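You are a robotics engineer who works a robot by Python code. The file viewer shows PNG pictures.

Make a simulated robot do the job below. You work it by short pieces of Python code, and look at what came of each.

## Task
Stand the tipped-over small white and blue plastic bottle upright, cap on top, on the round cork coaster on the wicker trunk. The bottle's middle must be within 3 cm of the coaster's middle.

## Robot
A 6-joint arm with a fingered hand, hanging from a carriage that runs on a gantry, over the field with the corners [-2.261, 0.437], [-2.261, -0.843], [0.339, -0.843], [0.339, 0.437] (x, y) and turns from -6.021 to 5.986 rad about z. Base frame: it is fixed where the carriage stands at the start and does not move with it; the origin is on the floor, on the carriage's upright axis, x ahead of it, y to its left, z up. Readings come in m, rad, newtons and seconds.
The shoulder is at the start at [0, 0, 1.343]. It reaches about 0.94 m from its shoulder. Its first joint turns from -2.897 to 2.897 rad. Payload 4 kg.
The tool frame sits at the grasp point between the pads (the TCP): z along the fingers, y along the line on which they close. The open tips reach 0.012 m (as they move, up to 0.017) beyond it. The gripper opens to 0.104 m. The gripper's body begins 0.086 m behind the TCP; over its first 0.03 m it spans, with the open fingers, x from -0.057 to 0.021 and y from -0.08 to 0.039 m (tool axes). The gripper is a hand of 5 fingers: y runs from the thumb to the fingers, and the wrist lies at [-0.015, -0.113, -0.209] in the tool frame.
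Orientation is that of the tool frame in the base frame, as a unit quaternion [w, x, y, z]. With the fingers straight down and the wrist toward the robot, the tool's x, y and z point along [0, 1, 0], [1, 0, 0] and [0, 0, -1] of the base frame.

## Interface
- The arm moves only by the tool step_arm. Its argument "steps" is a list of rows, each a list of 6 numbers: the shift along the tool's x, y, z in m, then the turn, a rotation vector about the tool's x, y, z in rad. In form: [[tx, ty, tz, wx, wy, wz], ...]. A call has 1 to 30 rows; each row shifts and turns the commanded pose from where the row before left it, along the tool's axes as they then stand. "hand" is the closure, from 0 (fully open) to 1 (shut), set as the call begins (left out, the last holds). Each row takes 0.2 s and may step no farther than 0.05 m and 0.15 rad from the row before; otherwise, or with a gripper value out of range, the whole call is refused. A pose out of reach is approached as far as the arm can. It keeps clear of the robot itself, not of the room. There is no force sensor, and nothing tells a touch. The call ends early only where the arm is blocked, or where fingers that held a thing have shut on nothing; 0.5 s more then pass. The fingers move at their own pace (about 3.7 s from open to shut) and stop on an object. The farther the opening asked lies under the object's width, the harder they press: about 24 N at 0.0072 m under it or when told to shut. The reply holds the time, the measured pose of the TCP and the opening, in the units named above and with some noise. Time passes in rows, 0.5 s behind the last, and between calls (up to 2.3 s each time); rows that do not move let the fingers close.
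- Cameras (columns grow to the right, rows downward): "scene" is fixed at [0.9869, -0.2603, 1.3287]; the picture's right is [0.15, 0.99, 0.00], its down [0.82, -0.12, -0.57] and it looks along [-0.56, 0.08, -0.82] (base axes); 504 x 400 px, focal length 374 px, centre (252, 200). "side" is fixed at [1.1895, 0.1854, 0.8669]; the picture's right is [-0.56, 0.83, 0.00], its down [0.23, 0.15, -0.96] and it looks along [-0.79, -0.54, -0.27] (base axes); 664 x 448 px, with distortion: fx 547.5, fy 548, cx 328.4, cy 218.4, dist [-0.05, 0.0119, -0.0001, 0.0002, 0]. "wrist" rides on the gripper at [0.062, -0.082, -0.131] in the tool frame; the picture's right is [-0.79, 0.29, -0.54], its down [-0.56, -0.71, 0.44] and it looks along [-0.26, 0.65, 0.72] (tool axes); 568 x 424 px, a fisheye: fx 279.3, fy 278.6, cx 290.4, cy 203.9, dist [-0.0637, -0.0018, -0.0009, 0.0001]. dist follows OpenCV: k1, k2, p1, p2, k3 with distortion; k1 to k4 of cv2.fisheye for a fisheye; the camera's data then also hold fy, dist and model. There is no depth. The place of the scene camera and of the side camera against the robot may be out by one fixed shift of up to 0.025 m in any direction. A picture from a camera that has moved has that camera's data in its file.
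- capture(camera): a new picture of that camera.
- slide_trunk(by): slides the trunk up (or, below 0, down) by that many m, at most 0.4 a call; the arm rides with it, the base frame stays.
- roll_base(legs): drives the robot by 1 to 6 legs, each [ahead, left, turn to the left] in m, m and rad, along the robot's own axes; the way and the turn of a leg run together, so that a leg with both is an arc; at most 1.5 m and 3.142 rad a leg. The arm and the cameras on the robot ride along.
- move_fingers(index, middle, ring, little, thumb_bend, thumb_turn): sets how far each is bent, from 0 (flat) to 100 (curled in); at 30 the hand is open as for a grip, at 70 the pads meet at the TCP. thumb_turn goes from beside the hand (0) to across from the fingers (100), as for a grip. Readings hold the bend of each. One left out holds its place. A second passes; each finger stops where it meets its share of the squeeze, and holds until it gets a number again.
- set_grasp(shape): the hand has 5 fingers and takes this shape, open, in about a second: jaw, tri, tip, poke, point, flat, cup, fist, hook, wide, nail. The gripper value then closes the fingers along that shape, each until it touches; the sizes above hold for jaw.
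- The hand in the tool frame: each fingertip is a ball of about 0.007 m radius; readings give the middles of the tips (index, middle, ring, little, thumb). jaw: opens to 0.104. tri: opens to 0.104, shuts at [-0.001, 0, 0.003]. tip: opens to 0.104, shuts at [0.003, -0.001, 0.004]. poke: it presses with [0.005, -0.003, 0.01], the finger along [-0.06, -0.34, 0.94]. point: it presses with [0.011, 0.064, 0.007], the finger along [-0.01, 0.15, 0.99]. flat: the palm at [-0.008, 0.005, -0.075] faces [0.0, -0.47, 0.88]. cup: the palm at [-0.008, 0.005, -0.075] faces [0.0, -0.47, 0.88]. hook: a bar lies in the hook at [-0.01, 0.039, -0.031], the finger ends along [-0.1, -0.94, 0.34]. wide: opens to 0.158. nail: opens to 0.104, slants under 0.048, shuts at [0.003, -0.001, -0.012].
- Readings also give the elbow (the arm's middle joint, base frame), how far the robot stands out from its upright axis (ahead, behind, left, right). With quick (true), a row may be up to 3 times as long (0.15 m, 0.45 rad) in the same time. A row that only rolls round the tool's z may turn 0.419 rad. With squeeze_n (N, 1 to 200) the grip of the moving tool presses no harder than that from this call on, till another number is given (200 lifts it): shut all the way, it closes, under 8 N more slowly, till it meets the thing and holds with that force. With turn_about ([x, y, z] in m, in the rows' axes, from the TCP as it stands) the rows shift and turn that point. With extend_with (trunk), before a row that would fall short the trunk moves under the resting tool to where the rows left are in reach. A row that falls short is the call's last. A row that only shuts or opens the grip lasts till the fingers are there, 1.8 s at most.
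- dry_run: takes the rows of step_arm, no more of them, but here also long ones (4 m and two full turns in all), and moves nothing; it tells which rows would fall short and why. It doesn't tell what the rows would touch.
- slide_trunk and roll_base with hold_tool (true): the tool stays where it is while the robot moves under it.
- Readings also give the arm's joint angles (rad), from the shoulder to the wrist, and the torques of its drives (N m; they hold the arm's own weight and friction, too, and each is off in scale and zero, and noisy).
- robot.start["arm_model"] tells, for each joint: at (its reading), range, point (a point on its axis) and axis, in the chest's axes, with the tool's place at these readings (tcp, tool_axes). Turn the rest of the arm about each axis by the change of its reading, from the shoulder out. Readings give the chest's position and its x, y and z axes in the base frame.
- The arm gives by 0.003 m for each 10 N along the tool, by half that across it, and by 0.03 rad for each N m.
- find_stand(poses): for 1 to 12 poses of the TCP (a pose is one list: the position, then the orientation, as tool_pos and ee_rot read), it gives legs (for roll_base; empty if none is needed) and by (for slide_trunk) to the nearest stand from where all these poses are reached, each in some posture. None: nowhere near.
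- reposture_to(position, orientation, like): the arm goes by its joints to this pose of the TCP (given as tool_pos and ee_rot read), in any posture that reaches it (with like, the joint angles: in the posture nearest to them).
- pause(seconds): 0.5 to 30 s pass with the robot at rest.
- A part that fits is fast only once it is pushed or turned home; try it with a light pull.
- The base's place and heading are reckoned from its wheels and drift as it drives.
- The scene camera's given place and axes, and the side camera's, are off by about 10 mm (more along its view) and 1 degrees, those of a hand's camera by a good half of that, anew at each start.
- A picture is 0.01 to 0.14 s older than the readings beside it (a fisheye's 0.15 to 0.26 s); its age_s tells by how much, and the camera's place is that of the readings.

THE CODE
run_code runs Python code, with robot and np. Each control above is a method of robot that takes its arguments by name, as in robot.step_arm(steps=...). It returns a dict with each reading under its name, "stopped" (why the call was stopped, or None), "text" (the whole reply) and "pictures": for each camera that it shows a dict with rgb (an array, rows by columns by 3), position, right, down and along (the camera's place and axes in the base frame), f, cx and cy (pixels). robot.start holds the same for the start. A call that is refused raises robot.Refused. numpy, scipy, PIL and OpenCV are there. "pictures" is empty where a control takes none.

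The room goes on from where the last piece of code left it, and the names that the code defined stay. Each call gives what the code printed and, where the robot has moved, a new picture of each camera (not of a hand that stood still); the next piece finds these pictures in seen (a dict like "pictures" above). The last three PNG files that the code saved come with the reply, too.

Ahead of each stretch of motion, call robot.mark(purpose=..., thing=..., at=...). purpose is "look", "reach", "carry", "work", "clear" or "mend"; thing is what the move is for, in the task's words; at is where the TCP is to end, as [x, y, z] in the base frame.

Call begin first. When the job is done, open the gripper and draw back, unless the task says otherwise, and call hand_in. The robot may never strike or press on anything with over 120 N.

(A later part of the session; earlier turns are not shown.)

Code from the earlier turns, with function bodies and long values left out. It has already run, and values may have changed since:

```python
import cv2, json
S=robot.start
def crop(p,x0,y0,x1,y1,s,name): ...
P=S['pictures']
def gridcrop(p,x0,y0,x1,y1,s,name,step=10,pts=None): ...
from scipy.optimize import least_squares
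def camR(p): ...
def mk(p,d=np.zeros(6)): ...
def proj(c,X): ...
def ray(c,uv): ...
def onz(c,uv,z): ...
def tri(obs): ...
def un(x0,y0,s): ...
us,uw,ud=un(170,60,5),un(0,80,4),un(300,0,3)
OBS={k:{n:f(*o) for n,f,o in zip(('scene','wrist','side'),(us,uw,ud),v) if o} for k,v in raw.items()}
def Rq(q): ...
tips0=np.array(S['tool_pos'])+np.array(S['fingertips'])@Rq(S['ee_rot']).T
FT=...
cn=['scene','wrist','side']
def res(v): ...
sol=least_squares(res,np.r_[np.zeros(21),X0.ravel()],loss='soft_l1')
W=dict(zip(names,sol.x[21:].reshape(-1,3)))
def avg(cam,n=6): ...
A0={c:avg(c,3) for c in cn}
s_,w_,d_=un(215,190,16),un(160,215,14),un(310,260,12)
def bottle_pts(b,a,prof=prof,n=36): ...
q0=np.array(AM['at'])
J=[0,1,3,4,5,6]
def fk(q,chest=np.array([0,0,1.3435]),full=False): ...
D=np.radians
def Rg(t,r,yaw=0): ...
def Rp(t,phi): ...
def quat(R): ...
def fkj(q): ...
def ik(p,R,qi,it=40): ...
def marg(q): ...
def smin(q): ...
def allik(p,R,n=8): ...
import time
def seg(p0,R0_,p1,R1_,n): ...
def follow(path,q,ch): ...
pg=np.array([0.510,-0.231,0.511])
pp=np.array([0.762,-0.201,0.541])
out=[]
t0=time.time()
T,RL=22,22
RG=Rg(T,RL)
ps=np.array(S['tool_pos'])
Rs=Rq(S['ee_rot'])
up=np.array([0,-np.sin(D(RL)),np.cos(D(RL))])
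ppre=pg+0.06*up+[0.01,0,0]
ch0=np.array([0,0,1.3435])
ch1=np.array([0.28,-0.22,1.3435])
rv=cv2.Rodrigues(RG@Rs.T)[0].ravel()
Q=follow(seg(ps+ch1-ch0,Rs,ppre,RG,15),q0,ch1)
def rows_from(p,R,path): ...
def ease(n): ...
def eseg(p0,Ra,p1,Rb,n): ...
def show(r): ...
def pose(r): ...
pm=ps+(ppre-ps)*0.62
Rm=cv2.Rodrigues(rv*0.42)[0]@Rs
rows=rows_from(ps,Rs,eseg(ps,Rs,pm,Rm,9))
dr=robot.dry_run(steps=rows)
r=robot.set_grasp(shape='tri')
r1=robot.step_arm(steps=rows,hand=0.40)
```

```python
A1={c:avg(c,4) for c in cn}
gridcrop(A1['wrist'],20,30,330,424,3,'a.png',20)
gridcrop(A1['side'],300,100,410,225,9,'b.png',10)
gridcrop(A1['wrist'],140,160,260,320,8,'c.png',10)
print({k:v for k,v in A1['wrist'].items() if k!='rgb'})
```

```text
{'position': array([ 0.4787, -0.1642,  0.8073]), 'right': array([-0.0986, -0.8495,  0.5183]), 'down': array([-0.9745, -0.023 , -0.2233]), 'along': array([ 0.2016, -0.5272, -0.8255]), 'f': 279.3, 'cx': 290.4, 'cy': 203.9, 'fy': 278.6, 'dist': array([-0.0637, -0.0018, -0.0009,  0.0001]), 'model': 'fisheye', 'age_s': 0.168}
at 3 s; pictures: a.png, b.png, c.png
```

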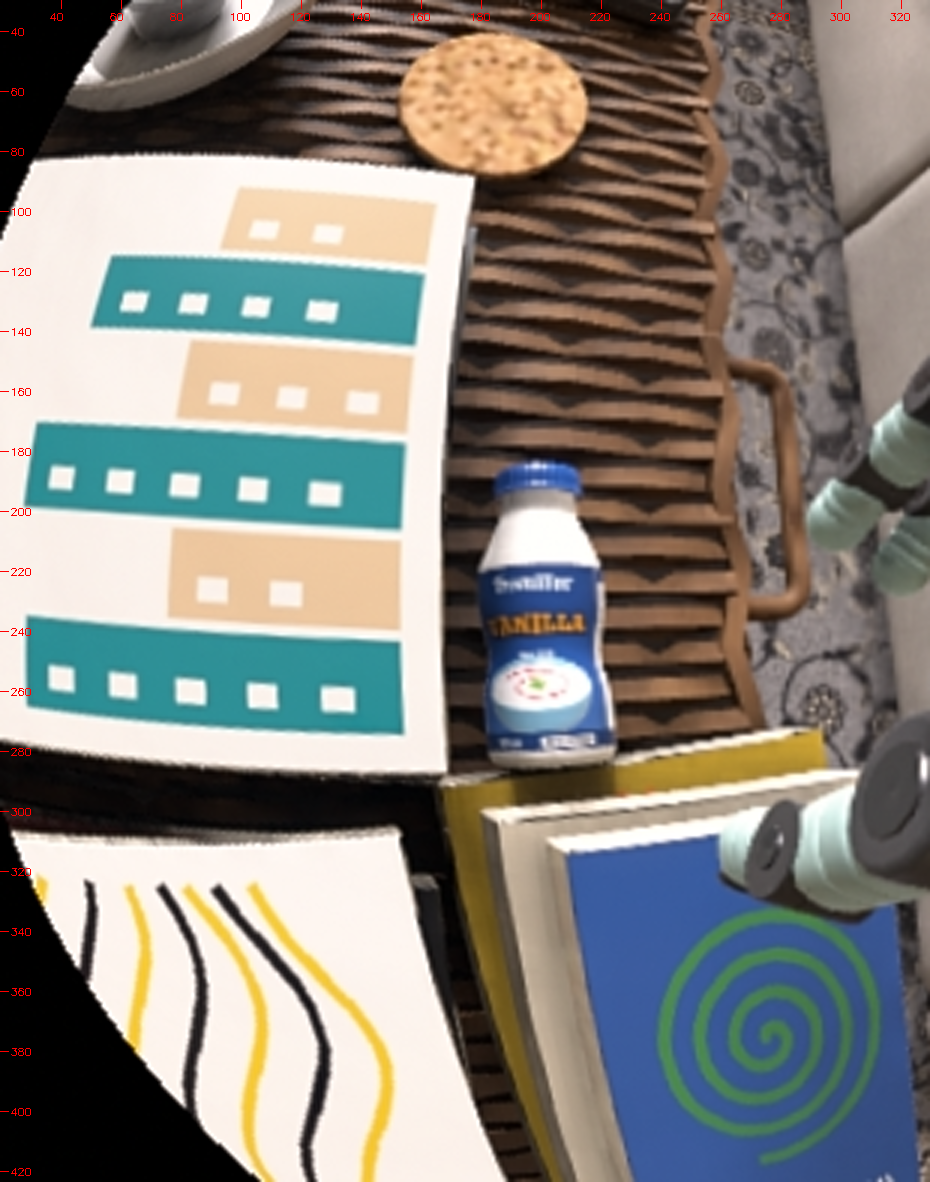

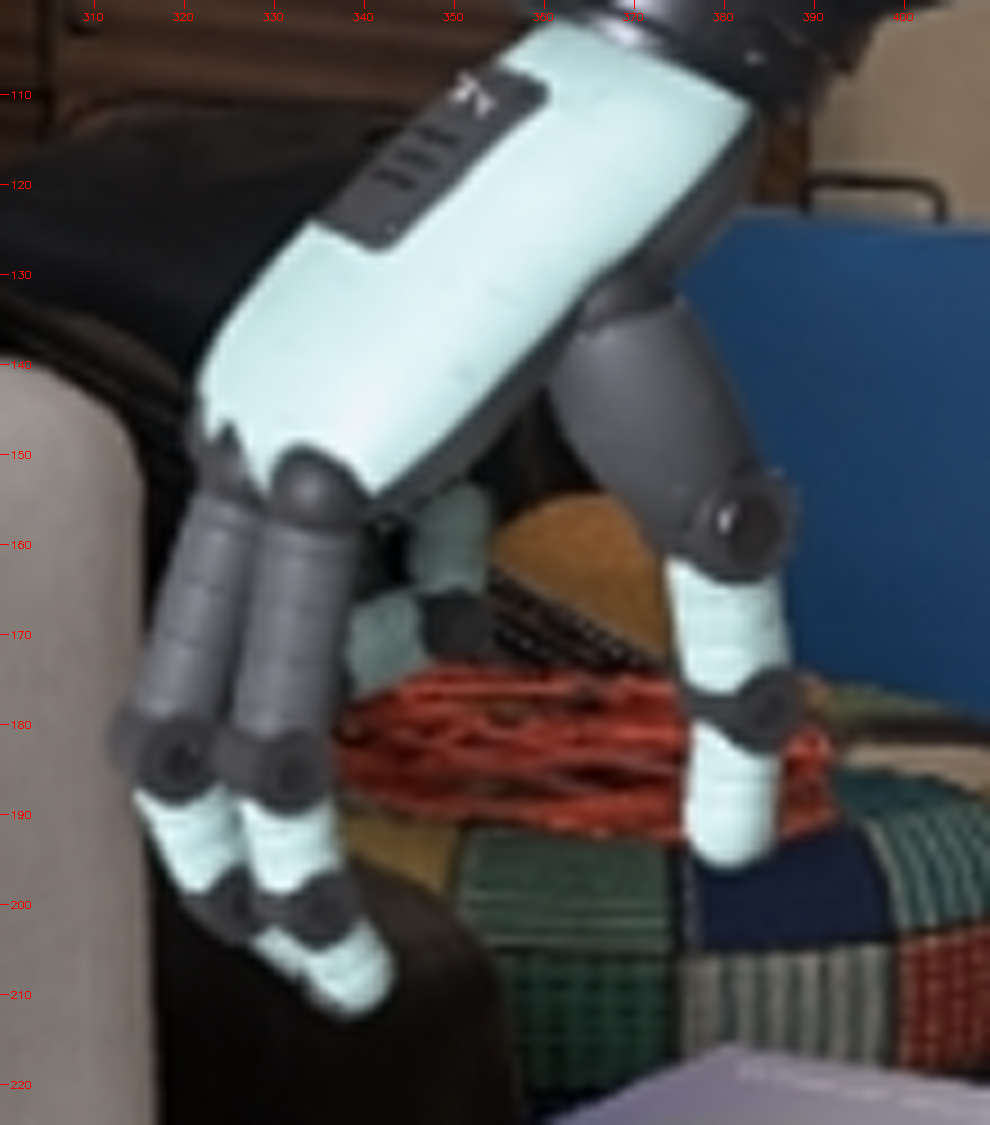

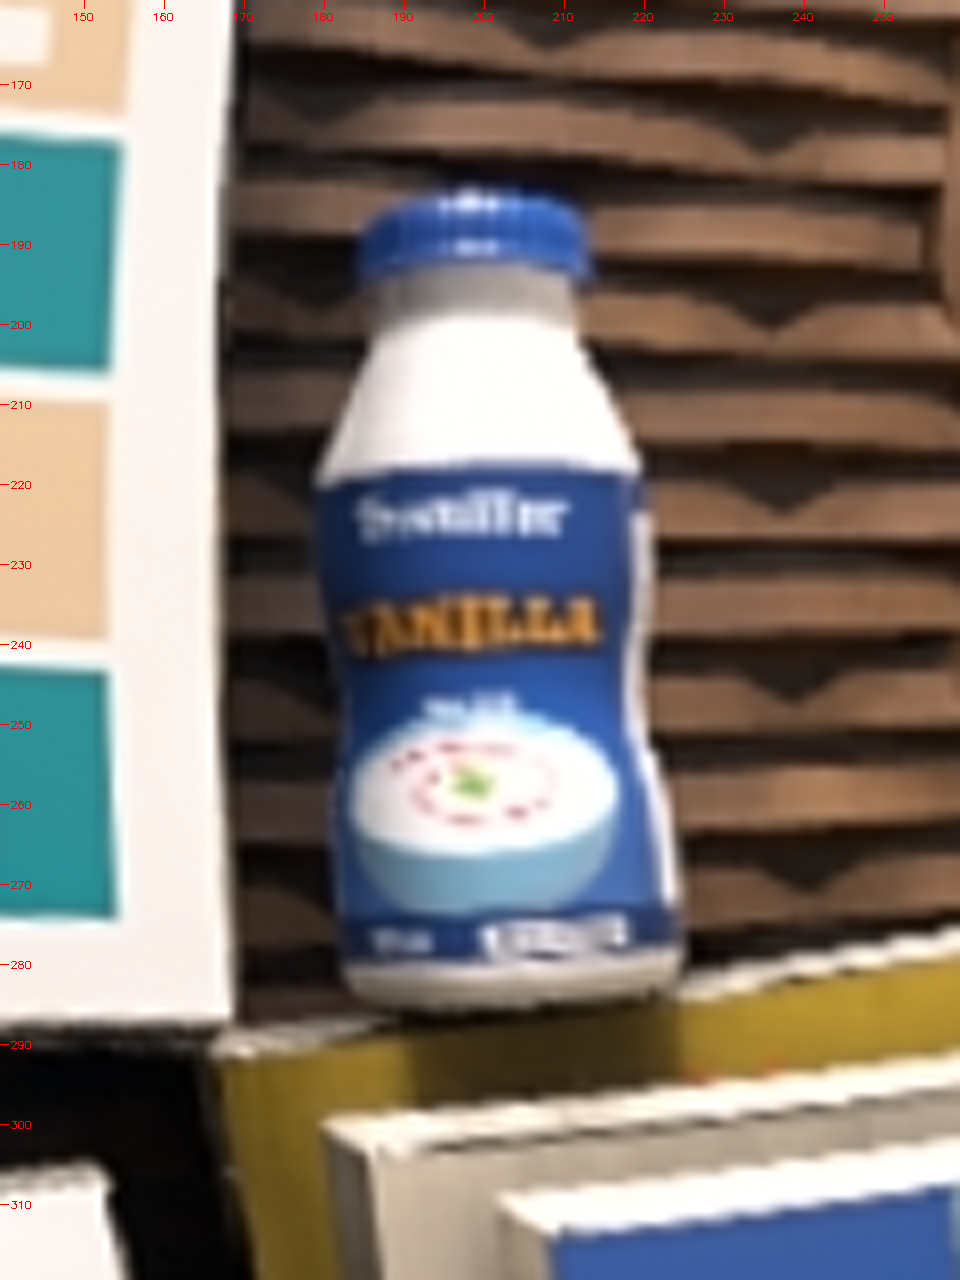

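```python
u1=un(20,30,3); c1=un(140,160,8); sd1=un(300,100,9)
w1={'GBnl':(445,772),'GBfl':(475,177),'Q4':(400,829),'B3':(567,854),'sp':(770,1036),'coaster':(493,104)}
for n,l in {'r1':[(338,699),(262,696),(191,691),(123,686),(61,679)],'r3':[(324,494),(252,489),(185,485),(120,481),(61,478)],'r5':[(321,311),(256,307),(193,304),(135,301)]}.items():
    for i,p in enumerate(l): w1[n+str(i)]=p
for k,p in w1.items(): OBS[k]['w1']=u1(*p)
OBS['leaf']={'scene':s_(460,360),'wrist':w_(455,670),'side':d_(709,270),'w1':c1(472,784)}
def tipsW(r): p,R=pose(r); return p+np.array(r['fingertips'])@R.T
def avgread(n=8):
    rr=[robot.capture(camera='scene') for _ in range(n)]
    return rr
rr=robot.capture(camera='scene'); print([k for k in rr])
tips1=tipsW(r1)
FTW=[(n,tips0[i],uv) for n,i,uv in FT]+[('side',tips1[0],sd1(352,977)),('side',tips1[4],sd1(730,824)),('w1',tips1[0],u1(833,526)),('w1',tips1[1],u1(900,567))]
PP={'scene':P['scene'],'side':P['side'],'wrist':A0['wrist'],'w1':A1['wrist']}
names=list(OBS)
def res(v):
    sh=v[18:21]
    C={n:mk(PP[n],v[6*i:6*i+6]) for i,n in enumerate(cn)}
    C['w1']=mk(PP['w1'],v[6:12]+v[21:27])
    C['scene']['t']+=sh; C['side']['t']+=sh
    X=v[27:].reshape(-1,3); r=[]
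    for k,x in zip(names,X):
        for n,uv in OBS[k].items(): r+=list((proj(C[n],x)[0]-uv)/0.4)
    for n,x,uv in FTW: r+=list((proj(C[n],x)[0]-uv)/1.0)
    for i,n in enumerate(cn):
        s=0.55 if n=='wrist' else 1
        r+=list(v[6*i:6*i+3]/(s*np.array([.006,.006,.01])))+list(v[6*i+3:6*i+6]/(s*0.012))
    r+=list(sh/0.012)+list(v[21:24]/0.0007)+list(v[24:27]/0.002)
    zz=np.array([x[2] for k,x in zip(names,X) if k[0]=='r' or k[:2]=='GB']); r+=list((zz-zz.mean())/0.001)
    res.C=C
    return np.array(r)
W['leaf']=np.array([0.4824,-0.2233,0.5298])
sol2=least_squares(res,np.r_[sol.x[:21],np.zeros(6),np.ravel([W[k] for k in names])],loss='soft_l1'); res(sol2.x); C=res.C
print(sol2.x[:27].reshape(-1,3),np.sqrt(np.mean(sol2.fun**2)))
W=dict(zip(names,sol2.x[27:].reshape(-1,3)))
for k in ('GBnl','GBfl','GBnr','GBfr','B3','B4','coaster','leaf'): print(k,W[k])
for n,x,uv in FTW: print(n,proj(C[n],x)[0]-uv)
# bottle edges
for a,b in [((340,960),(688,935)),((334,800),(666,790)),((338,700),(646,690)),((314,540),(654,530)),((316,487),(642,470)),((372,300),(577,295)),((355,255),(592,250))]:
    da,db=ray(C['w1'],c1(*a)),ray(C['w1'],c1(*b)); m=(da+db);m/=np.linalg.norm(m); L=(0.51-C['w1']['t'][2])/m[2]
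    print(C['w1']['t']+L*m,'R',round(L*np.sin(np.arccos(da@db)/2),4))
p1,R1=pose(r1)
def ontoolx(c,uv,x,p,R):
    o=R.T@(c['t']-p);d=R.T@ray(c,uv);return o+d*(x-o[0])/d[0]
print('view dir in tool',R1.T@ray(C['side'],sd1(730,824)))
for nm,uv,x in[('th tip',(730,824),0),('th IP',(742,708),0),('th MCP',(722,522),0),('th IP disc',(772,707),0.01),('th MCP disc',(745,522),0.012),('ix tip',(352,977),0.009),('ix DIP',(305,907),0.009),('ix PIP',(280,770),0.009),('ix MCP',(315,490),0.009)]:
    print(nm,ontoolx(C['side'],sd1(*uv),x,p1,R1))
for nm,a,b in [('IP disc',(772,707),(772,848)),('MCP disc',(745,522),(897,790))]:
    print(nm,R1.T@(tri([(C['side'],sd1(*a)),(C['w1'],u1(*b))])-p1))
gridcrop(A1['wrist'],240,110,480,350,5,'a.png',20)
gridcrop(A1['scene'],180,100,290,210,10,'b.png',10,proj(C['scene'],tips1))
```

```text
['stopped', 'text', 'taken', 'pictures']
[[ 0.0019 -0.0024  0.0059]
 [-0.0069 -0.0194  0.0019]
 [-0.0027  0.0046 -0.0009]
 [ 0.0061  0.0059 -0.0006]
 [-0.0052  0.0013 -0.0003]
 [ 0.007   0.0011 -0.0074]
 [ 0.     -0.0032 -0.0065]
 [ 0.0005  0.0005 -0.0001]
 [ 0.0012  0.0005 -0.0058]] 0.6350773119331077
GBnl [ 0.4575 -0.1898  0.5481]
GBfl [ 0.6677 -0.194   0.5481]
GBnr [0.4644 0.089  0.5485]
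GBfr [0.6736 0.0852 0.5487]
B3 [ 0.4331 -0.2198  0.5724]
B4 [ 0.4369 -0.3287  0.5739]
coaster [ 0.7626 -0.2045  0.489 ]
leaf [ 0.4846 -0.2257  0.5306]
scene [ 0.237  -1.1737]
scene [-0.3639 -0.3742]
scene [ 0.1019 -0.4618]
scene [0.4336 0.1917]
side [-0.1678  0.6333]
side [0.0328 0.0316]
side [ 0.0681 -0.3153]
side [-0.1815  1.4977]
side [0.69   0.8085]
side [ 0.0259 -0.863 ]
side [-0.4272 -0.7103]
w1 [-0.0055 -0.0764]
w1 [-0.2169  0.1946]
[ 0.4629 -0.2344  0.51  ] R 0.0242
[ 0.4838 -0.2342  0.51  ] R 0.023
[ 0.4975 -0.2341  0.51  ] R 0.0215
[ 0.5196 -0.2341  0.51  ] R 0.0239
[ 0.5274 -0.2337  0.51  ] R 0.0231
[ 0.5531 -0.2337  0.51  ] R 0.0147
[ 0.5596 -0.2337  0.51  ] R 0.0171
view dir in tool [-0.8568 -0.3608  0.3683]
th tip [ 0.     -0.039   0.0043]
th IP [ 0.     -0.0446 -0.016 ]
th MCP [-0.     -0.0462 -0.0499]
th IP disc [ 0.01   -0.0459 -0.0185]
th MCP disc [ 0.012  -0.0452 -0.053 ]
ix tip [0.009  0.0378 0.006 ]
ix DIP [ 0.009   0.0436 -0.0089]
ix PIP [ 0.009   0.0434 -0.0339]
ix MCP [ 0.009   0.0283 -0.0789]
IP disc [ 0.0087 -0.046  -0.0184]
MCP disc [ 0.0126 -0.045  -0.0532]
at 3 s; pictures: a.png, b.png
```

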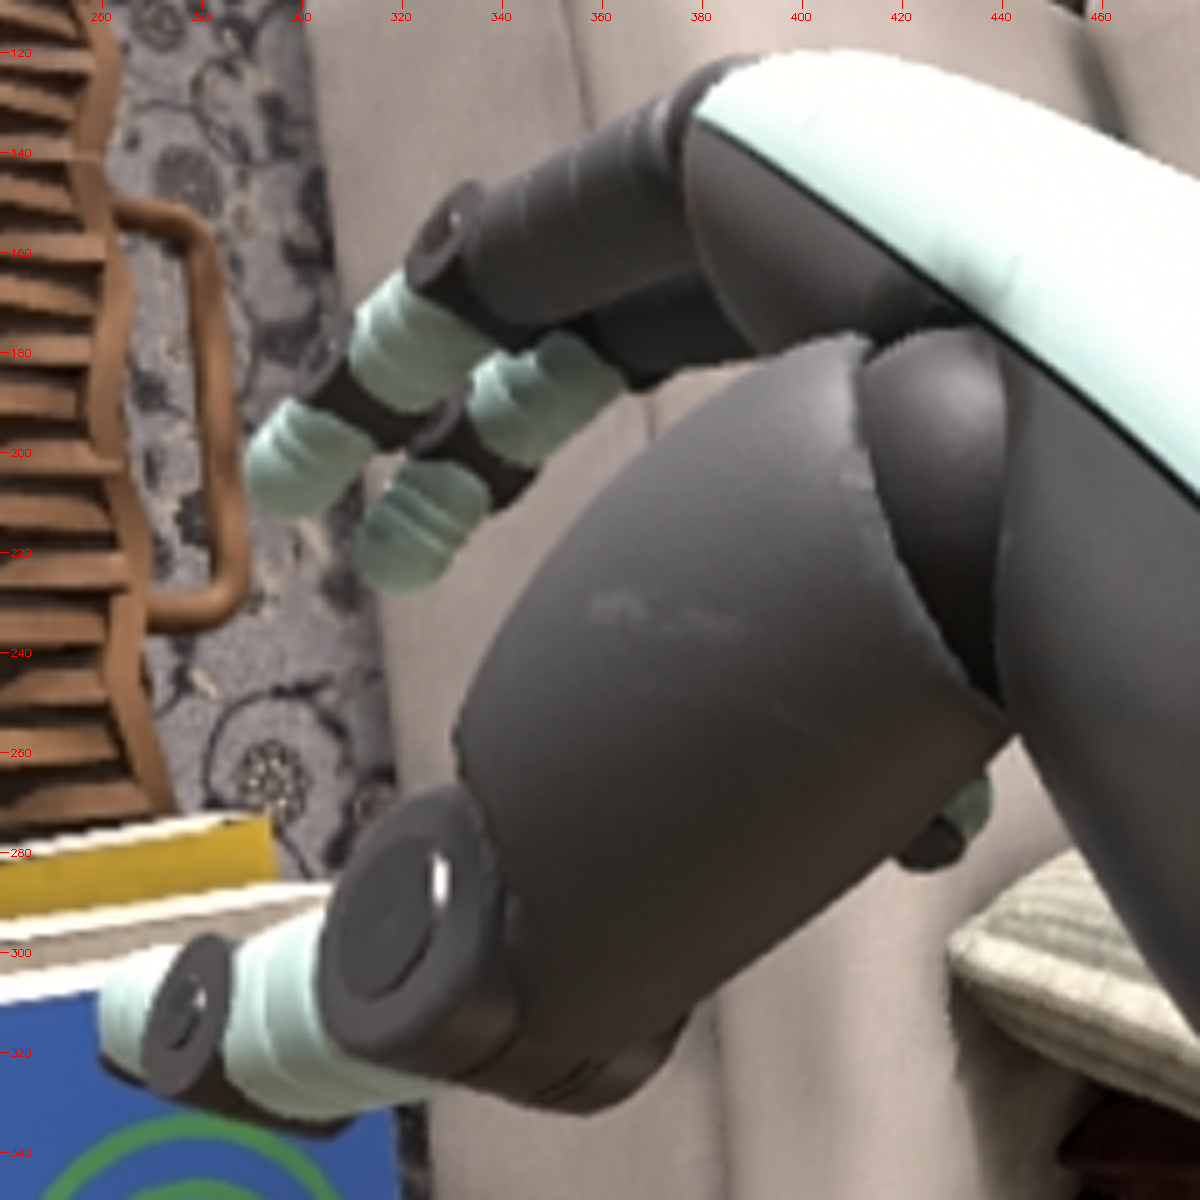

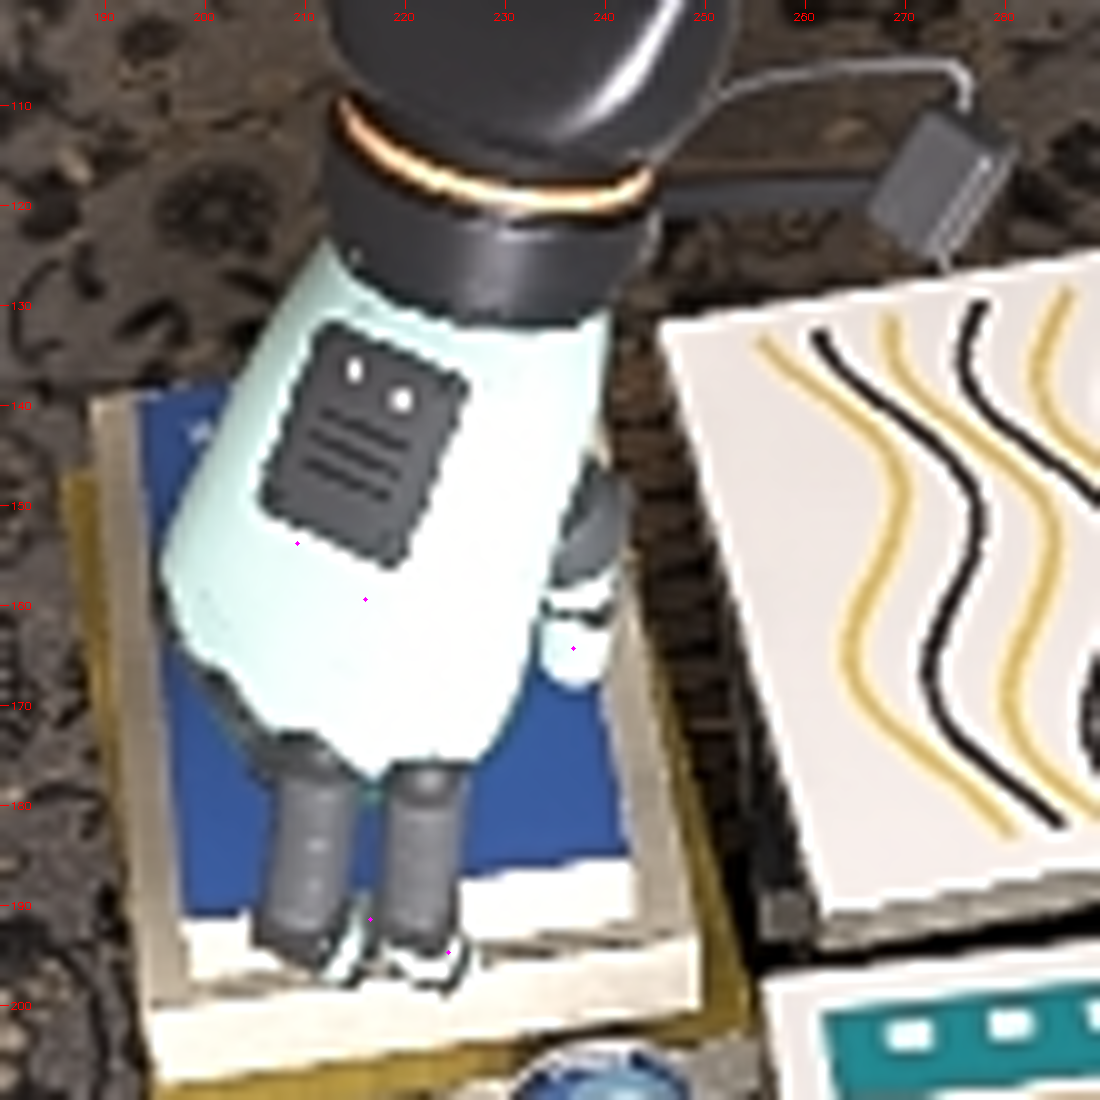

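```python
T,RL=22,20
RG=Rg(T,RL)
bc=np.array([0.5105,-0.234,0.5095])
pg=bc+[0,-0.004,0.0015]-RG@np.array([0,0,0.0037])
robot.mark(purpose='reach',thing='small white and blue plastic bottle',at=[float(v) for v in pg])
r2=robot.roll_base(legs=[[0.28,-0.22,0.0]],hold_tool=True);show(r2);print(r2['text'][:300])
```

```text
{'stopped': None, 'time': 11.1, 'tool_pos': [0.4782, -0.2523, 0.6667], 'ee_rot': [-0.084, 0.883, 0.455, -0.084], 'grip_width': 0.0621, 'shape': 'tri', 'bend': [46.0, 46.0, 95.0, 96.0, 47.0, 99.0], 'fingertips': [[0.0091, 0.0375, 0.0046], [-0.0099, 0.0384, 0.0038], [-0.026, -0.0072, -0.0551], [-0.0425, -0.0098, -0.0621], [0.0005, -0.0383, 0.0027]], 'joint angles': [-0.443, -0.499, 0.0, 1.859, 0.86, -1.04, 0.222], 'joint torques': [0.91, -1.34, -0.78, 5.4, 0.17, 0.77, -0.1], 'elbow': [0.1487, -0.284, 0.9936], 'trunk travel left (down, up)': [-0.293, 0.305], 'robot x, y, heading': [0.2778, -0.2239, -0.006], 'chest position': [0.2792, -0.219, 1.3436], 'chest axes': [[1.0, 0.0, -0.0001], [0.0, 1.0, 0.0], [0.0001, 0.0, 1.0]]}
time: 11.1
tool_pos: [0.4782, -0.2523, 0.6667]
ee_rot: [-0.084, 0.883, 0.455, -0.084]
grip_width: 0.0621
shape: tri
bend: [46.0, 46.0, 95.0, 96.0, 47.0, 99.0]
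fingertips: [[0.0091, 0.0375, 0.0046], [-0.0099, 0.0384, 0.0038], [-0.026, -0.0072, -0.0551], [-0.0425, -0.0098, -0.0621], [0.0005, -0.0383,
at 11 s; pictures: scene, wrist, side
```

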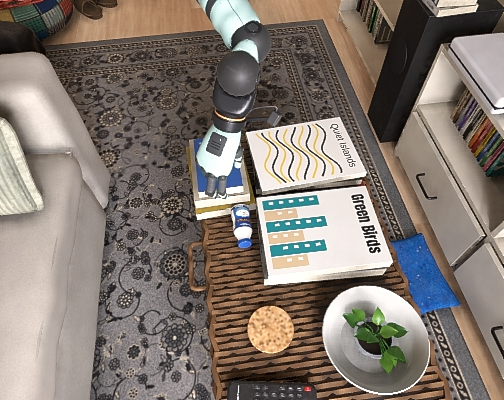

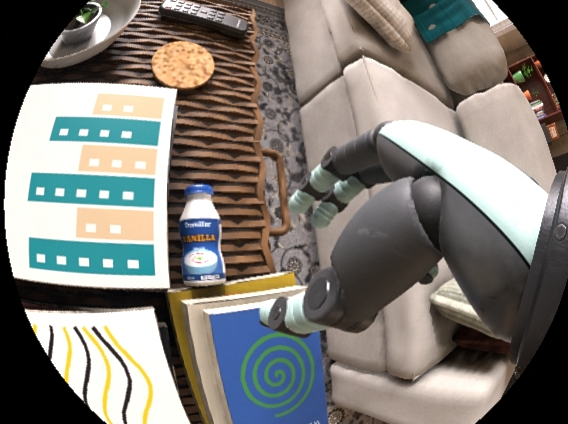

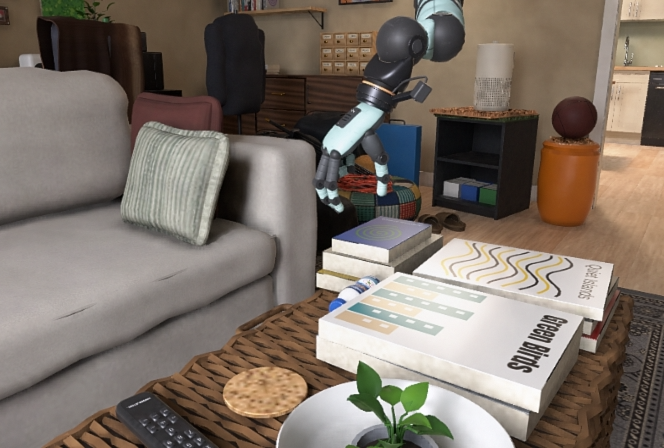

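```python
ppre=pg+[0.004,-0.009,0.048]
pc,Rc=pose(r2)
path=eseg(pc,Rc,ppre,RG,11)
ch=np.array(r2['chest position']);Q=follow(path+seg(ppre,RG,pg,RG,3),np.array(r2['joint angles']),ch);print(np.c_[Q[:,J],[smin(q) for q in Q]].round(2))
rows=rows_from(pc,Rc,path)
dr=robot.dry_run(steps=rows+rows_from(ppre,RG,[(pg,RG)]));print(dr['text'])
if 'every row is in reach' in dr['text']:
    r3=robot.step_arm(steps=rows,hand=0.44);show(r3);print(ppre,np.array(quat(RG)))
```

```text
[[-0.45 -0.47  1.83  0.9  -1.05  0.22  0.05]
 [-0.46 -0.42  1.77  0.97 -1.09  0.23  0.05]
 [-0.46 -0.36  1.69  1.05 -1.12  0.23  0.06]
 [-0.44 -0.3   1.61  1.11 -1.16  0.25  0.06]
 [-0.42 -0.23  1.51  1.14 -1.18  0.27  0.06]
 [-0.39 -0.17  1.41  1.16 -1.21  0.32  0.06]
 [-0.36 -0.11  1.31  1.16 -1.23  0.38  0.07]
 [-0.33 -0.05  1.2   1.13 -1.25  0.46  0.07]
 [-0.29  0.01  1.09  1.07 -1.27  0.57  0.07]
 [-0.26  0.05  0.99  1.01 -1.28  0.67  0.07]
 [-0.25  0.08  0.95  0.97 -1.29  0.72  0.07]
 [-0.23  0.09  0.88  0.84 -1.25  0.85  0.08]
 [-0.22  0.11  0.8   0.72 -1.2   0.97  0.07]
 [-0.21  0.14  0.69  0.62 -1.14  1.07  0.06]]
every row is in reach
fingertips at the last pose, as now bent (base frame): [[0.518, -0.272, 0.494], [0.501, -0.274, 0.501], [0.508, -0.253, 0.573], [0.496, -0.254, 0.586], [0.51, -0.201, 0.525]]
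{'stopped': None, 'time': 13.8, 'tool_pos': [0.5155, -0.248, 0.5628], 'ee_rot': [-0.172, 0.966, 0.033, -0.188], 'grip_width': 0.0585, 'shape': 'tri', 'bend': [47.0, 47.0, 95.0, 96.0, 48.0, 100.0], 'fingertips': [[0.009, 0.0355, 0.0037], [-0.0103, 0.0351, 0.0052], [-0.026, -0.0072, -0.0551], [-0.0425, -0.0098, -0.0621], [-0.0009, -0.0363, 0.003]], 'joint angles': [-0.25, 0.077, 0.0, 0.946, 0.974, -1.293, 0.726], 'joint torques': [0.26, 9.64, -0.97, 3.64, 0.61, -0.05, -0.16], 'elbow': [0.3428, -0.205, 0.9697], "joints allow a turn about the tool's z of": [0.524, -2.269], 'trunk travel left (down, up)': [-0.293, 0.305], 'robot x, y, heading': [0.2778, -0.224, -0.006], 'chest position': [0.2794, -0.219, 1.3436], 'chest axes': [[1.0, 0.0, 0.0001], [0.0, 1.0, 0.0], [-0.0001, 0.0, 1.0]]}
[ 0.5159 -0.2482  0.5622] [-0.1705  0.9667  0.0331 -0.1879]
at 14 s; pictures: scene, wrist, side
```

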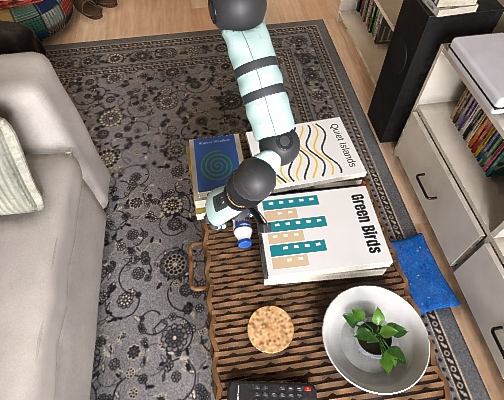

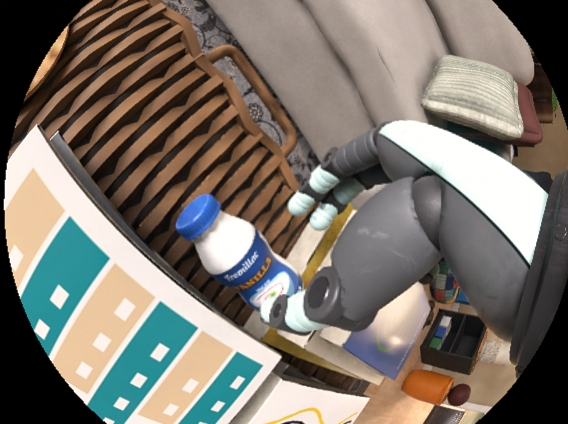

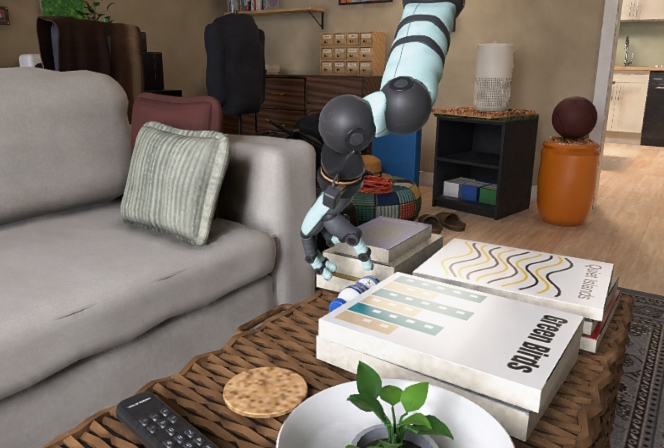

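```python
A2={c:avg(c,4) for c in cn}
prof=[(0.0,0.022),(0.005,0.024),(0.020,0.0235),(0.036,0.0213),(0.060,0.0239),(0.067,0.023),(0.088,0.015),(0.095,0.017),(0.104,0.016)]
b0=np.array([0.4595,-0.2344,0.5095]);ba=np.array([1,0.007,0])
B=bottle_pts(b0,ba,prof,24)
cw=mk(A2['wrist'],sol2.x[6:12]+sol2.x[21:27])
WP=np.array(list(W.values()));tips3=tipsW(r3)
gridcrop(A2['wrist'],0,110,360,424,3,'a.png',20,proj(cw,np.vstack([B,WP,tips3])))
gridcrop(A2['side'],290,200,400,320,9,'b.png',10,proj(C['side'],np.vstack([tips3])))
gridcrop(A2['scene'],190,170,290,260,10,'c.png',10,proj(C['scene'],np.vstack([tips3])))
```

```text
at 14 s; pictures: a.png, b.png, c.png
```

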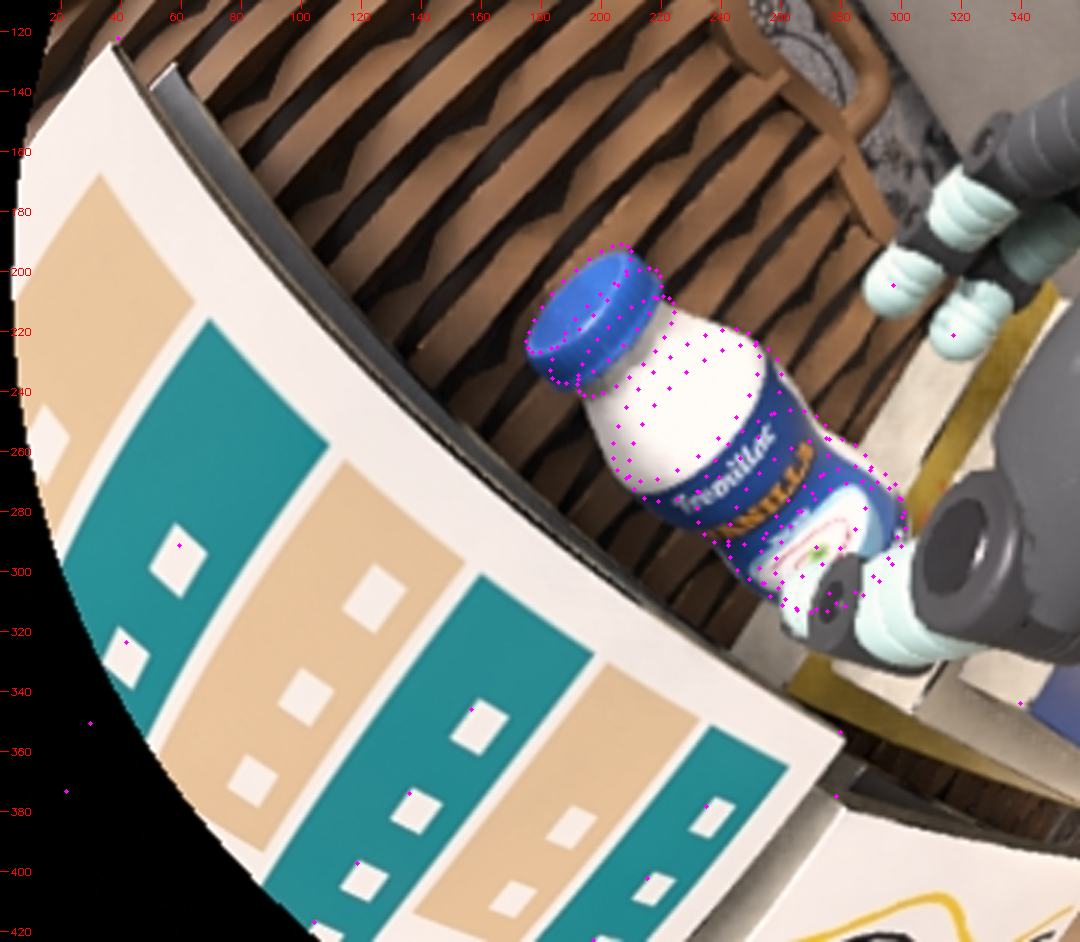

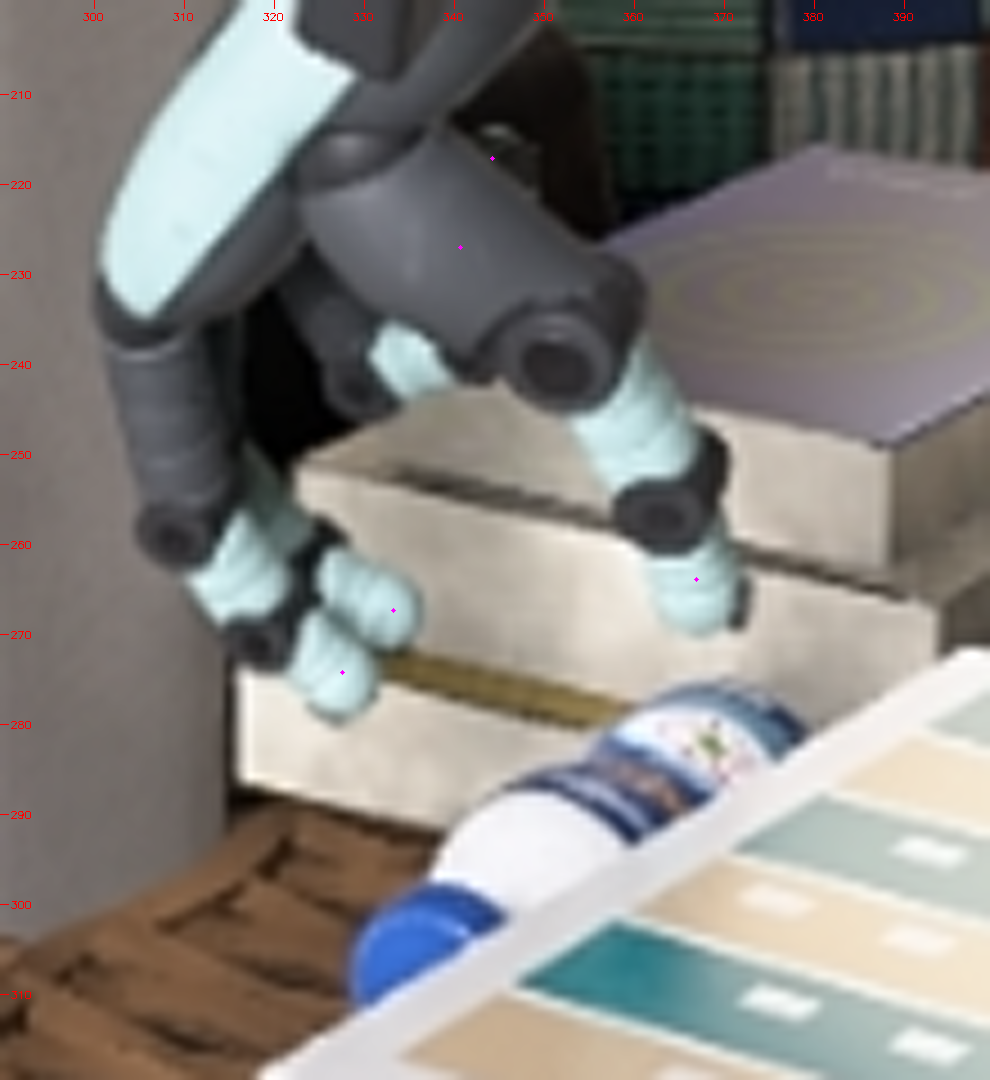

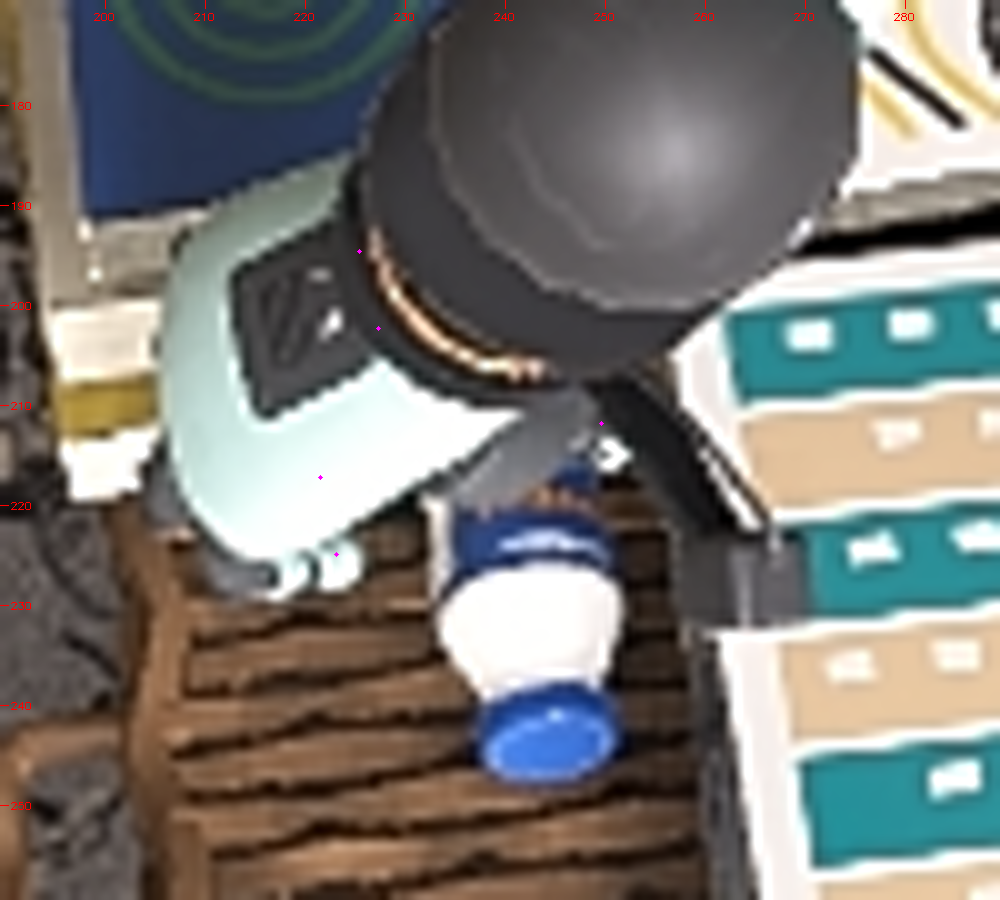

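```python
u2=un(0,110,3); sd2=un(290,200,9)
for k,p in {'r50':(178,559),'r51':(126,658),'r30':(478,727),'r31':(416,811),'r32':(364,880),'r10':(712,818),'r11':(654,888),'GBnl':(846,739),'GBfl':(111,44),'Q4':(846,808),'B3':(1029,713),'leaf':(819,553)}.items(): OBS[k]['w2']=u2(*p)
PP['w2']=A2['wrist']
p3,R3=pose(r3); tl3=np.array([[0.009,0.0355,0.0042],[-0.0101,0.0358,0.0046],[0,-0.0363,0.003]]); t3=p3+tl3@R3.T
FT3=[('w2',t3[0],u2(893,288)),('w2',t3[1],u2(957,333)),('side',t3[0],sd2(340,682)),('side',t3[1],sd2(384,612)),('side',t3[2],sd2(697,590))]
def res(v):
    sh=v[18:21]
    C={n:mk(PP[n],v[6*i:6*i+6]) for i,n in enumerate(cn)}
    C['wrist']=mk(PP['wrist'],v[6:12]+v[21:27]);C['w1']=mk(PP['w1'],v[6:12]+v[27:33]);C['w2']=mk(PP['w2'],v[6:12]+v[33:39]);dr=v[39:42];C['w2']['t']+=dr
    C['scene']['t']+=sh; C['side']['t']+=sh
    X=v[42:].reshape(-1,3); r=[]
    for k,x in zip(names,X):
        for n,uv in OBS[k].items(): r+=list((proj(C[n],x)[0]-uv)/0.4)
    for n,x,uv in FTW: r+=list((proj(C[n],x)[0]-uv)/1.0)
    for n,x,uv in FT3: r+=list((proj(C[n],x+dr)[0]-uv)/1.0)
    for i,n in enumerate(cn):
        s=0.55 if n=='wrist' else 1
        r+=list(v[6*i:6*i+3]/(s*np.array([.006,.006,.01])))+list(v[6*i+3:6*i+6]/(s*0.012))
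    r+=list(sh/0.012)+list(v[21:39]/np.tile([.0006]*3+[.004]*3,3))+list(dr/[.002,.002,.0007])
    zz=np.array([x[2] for k,x in zip(names,X) if k[0]=='r' or k[:2]=='GB']); r+=list((zz-zz.mean())/0.001)
    res.C=C
    return np.array(r)
sol3=least_squares(res,np.r_[sol2.x[:21],np.zeros(21),np.ravel([W[k] for k in names])],loss='soft_l1'); res(sol3.x); C=res.C
print(sol3.x[:42].reshape(-1,3),np.sqrt(np.mean(sol3.fun**2)))
W=dict(zip(names,sol3.x[42:].reshape(-1,3)))
for k in ('GBnl','GBfl','B3','coaster','leaf'): print(k,W[k])
# bottle axis from silhouette pairs in two close views
def midray(c,a,b):
    da,db=ray(c,a),ray(c,b);m=da+db;return m/np.linalg.norm(m),np.arccos(da@db)/2
MR=[(C['w1'],)+midray(C['w1'],c1(*a),c1(*b)) for a,b in [((340,960),(688,935)),((338,700),(646,690)),((314,540),(654,530)),((372,300),(577,295)),((355,255),(592,250))]]
MR+=[(C['w2'],)+midray(C['w2'],u2(*a),u2(*b)) for a,b in [((540,375),(648,272)),((584,400),(672,312)),((640,498),(772,362)),((724,550),(826,428))]]
MR+=[(C['scene'],)+midray(C['scene'],s_(*a),s_(*b)) for a,b in [((254,330),(548,300)),((298,670),(600,640)),((362,850),(598,830))]]
for z in (0.506,0.509):
  for c,m,h in MR:
    L=(z-c['t'][2])/m[2];print(c['t']+L*m,round(L*np.sin(h),4))
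print('captop',tri([(C['scene'],s_(478,880)),(C['side'],d_(316,585)),(C['w2'],u2(578,301))]))
print('yel L bot',tri([(C['scene'],us(134,800)),(C['side'],d_(78,322))]),'GB bot',tri([(C['scene'],us(472,1127)),(C['side'],ud(50,1072))]))
print('low book edge',[onz(C['w2'],u2(*p),0.515) for p in [(174,63),(400,365),(600,570)]])
```

```text
[[ 0.0019 -0.0024  0.0083]
 [-0.0076 -0.0166  0.0036]
 [-0.0027  0.0047  0.    ]
 [ 0.0064  0.0068  0.0001]
 [-0.0062  0.0008  0.0006]
 [ 0.0062  0.0038 -0.0074]
 [-0.0016 -0.0056 -0.0064]
 [-0.0003 -0.0002  0.0002]
 [-0.0011  0.0002  0.0024]
 [ 0.0004  0.0004 -0.0008]
 [ 0.0012  0.0007 -0.0042]
 [-0.0001 -0.0001  0.0003]
 [ 0.0017  0.0008  0.0008]
 [ 0.0001 -0.0006 -0.0005]] 0.6253297478900055
GBnl [ 0.458  -0.1899  0.5487]
GBfl [ 0.6672 -0.1945  0.5493]
B3 [ 0.4336 -0.2193  0.574 ]
coaster [ 0.7617 -0.2052  0.4905]
leaf [ 0.485  -0.2258  0.531 ]
[ 0.4631 -0.2355  0.506 ] 0.0245
[ 0.4982 -0.2352  0.506 ] 0.0217
[ 0.5205 -0.2353  0.506 ] 0.0242
[ 0.5545 -0.235   0.506 ] 0.0149
[ 0.5611 -0.235   0.506 ] 0.0174
[ 0.5562 -0.2341  0.506 ] 0.017
[ 0.5446 -0.2345  0.506 ] 0.0145
[ 0.516  -0.2347  0.506 ] 0.0236
[ 0.4882 -0.2357  0.506 ] 0.0213
[ 0.459  -0.2329  0.506 ] 0.0238
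[ 0.5222 -0.2334  0.506 ] 0.0235
[ 0.5548 -0.2329  0.506 ] 0.018
[ 0.4632 -0.2348  0.509 ] 0.0242
[ 0.498  -0.2345  0.509 ] 0.0215
[ 0.52   -0.2345  0.509 ] 0.024
[ 0.5537 -0.2343  0.509 ] 0.0148
[ 0.5603 -0.2342  0.509 ] 0.0172
[ 0.5573 -0.2335  0.509 ] 0.0167
[ 0.5459 -0.2339  0.509 ] 0.0143
[ 0.5178 -0.2341  0.509 ] 0.0232
[ 0.4905 -0.2351  0.509 ] 0.0209
[ 0.4609 -0.233   0.509 ] 0.0237
[ 0.5239 -0.2335  0.509 ] 0.0234
[ 0.5564 -0.233   0.509 ] 0.0179
captop [ 0.5657 -0.2339  0.5148]
yel L bot [ 0.4601 -0.3465  0.4869] GB bot [ 0.6626 -0.2019  0.4896]
low book edge [array([ 0.6644, -0.2022,  0.515 ]), array([ 0.586 , -0.1973,  0.515 ]), array([ 0.5215, -0.1912,  0.515 ])]
at 14 s; pictures: none, as the robot has not moved
```

```python
pg=pg+[0.0005,0.0003,0.0003]
path=[(ppre+(pg-ppre)*s,RG) for s in (0.14,0.38,0.62,0.8,0.92,1.0)]
r4=robot.step_arm(steps=rows_from(ppre,RG,path));show(r4);print(pg,tipsW(r4))
dW=sol3.x[6:12]+sol3.x[33:39]
def wcam(p):
    c=mk(p,dW);c['t']+=sol3.x[39:42];return c
A3={c:avg(c,3) for c in cn}
gridcrop(A3['wrist'],150,110,400,400,4,'a.png',20,proj(wcam(A3['wrist']),B))
gridcrop(A3['side'],290,220,400,330,9,'b.png',10)
```

```text
{'stopped': None, 'time': 15.3, 'tool_pos': [0.512, -0.2386, 0.5143], 'ee_rot': [-0.17, 0.967, 0.031, -0.189], 'grip_width': 0.0581, 'shape': 'tri', 'bend': [48.0, 47.0, 95.0, 96.0, 48.0, 100.0], 'fingertips': [[0.009, 0.0355, 0.0037], [-0.0103, 0.0351, 0.0052], [-0.026, -0.0072, -0.0551], [-0.0425, -0.0098, -0.0621], [-0.0009, -0.0363, 0.003]], 'joint angles': [-0.218, 0.141, 0.0, 0.693, 0.62, -1.145, 1.077], 'joint torques': [0.0, 10.67, -1.03, 2.95, 0.33, 0.07, -0.08], 'elbow': [0.3685, -0.2013, 0.9728], "joints allow a turn about the tool's z of": [0.175, -1.92], 'trunk travel left (down, up)': [-0.293, 0.305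], 'robot x, y, heading': [0.2778, -0.224, -0.006], 'chest position': [0.2794, -0.2193, 1.3437], 'chest axes': [[1.0, 0.0, 0.0001], [0.0, 1.0, -0.0002], [-0.0001, 0.0002, 1.0]]}
[ 0.5124 -0.2389  0.5145] [[ 0.5188 -0.2697  0.4958]
 [ 0.5003 -0.2712  0.5015]
 [ 0.5086 -0.2525  0.574 ]
 [ 0.496  -0.2543  0.5868]
 [ 0.5102 -0.2036  0.5244]]
at 15 s; pictures: scene, wrist, side, a.png, b.png
```

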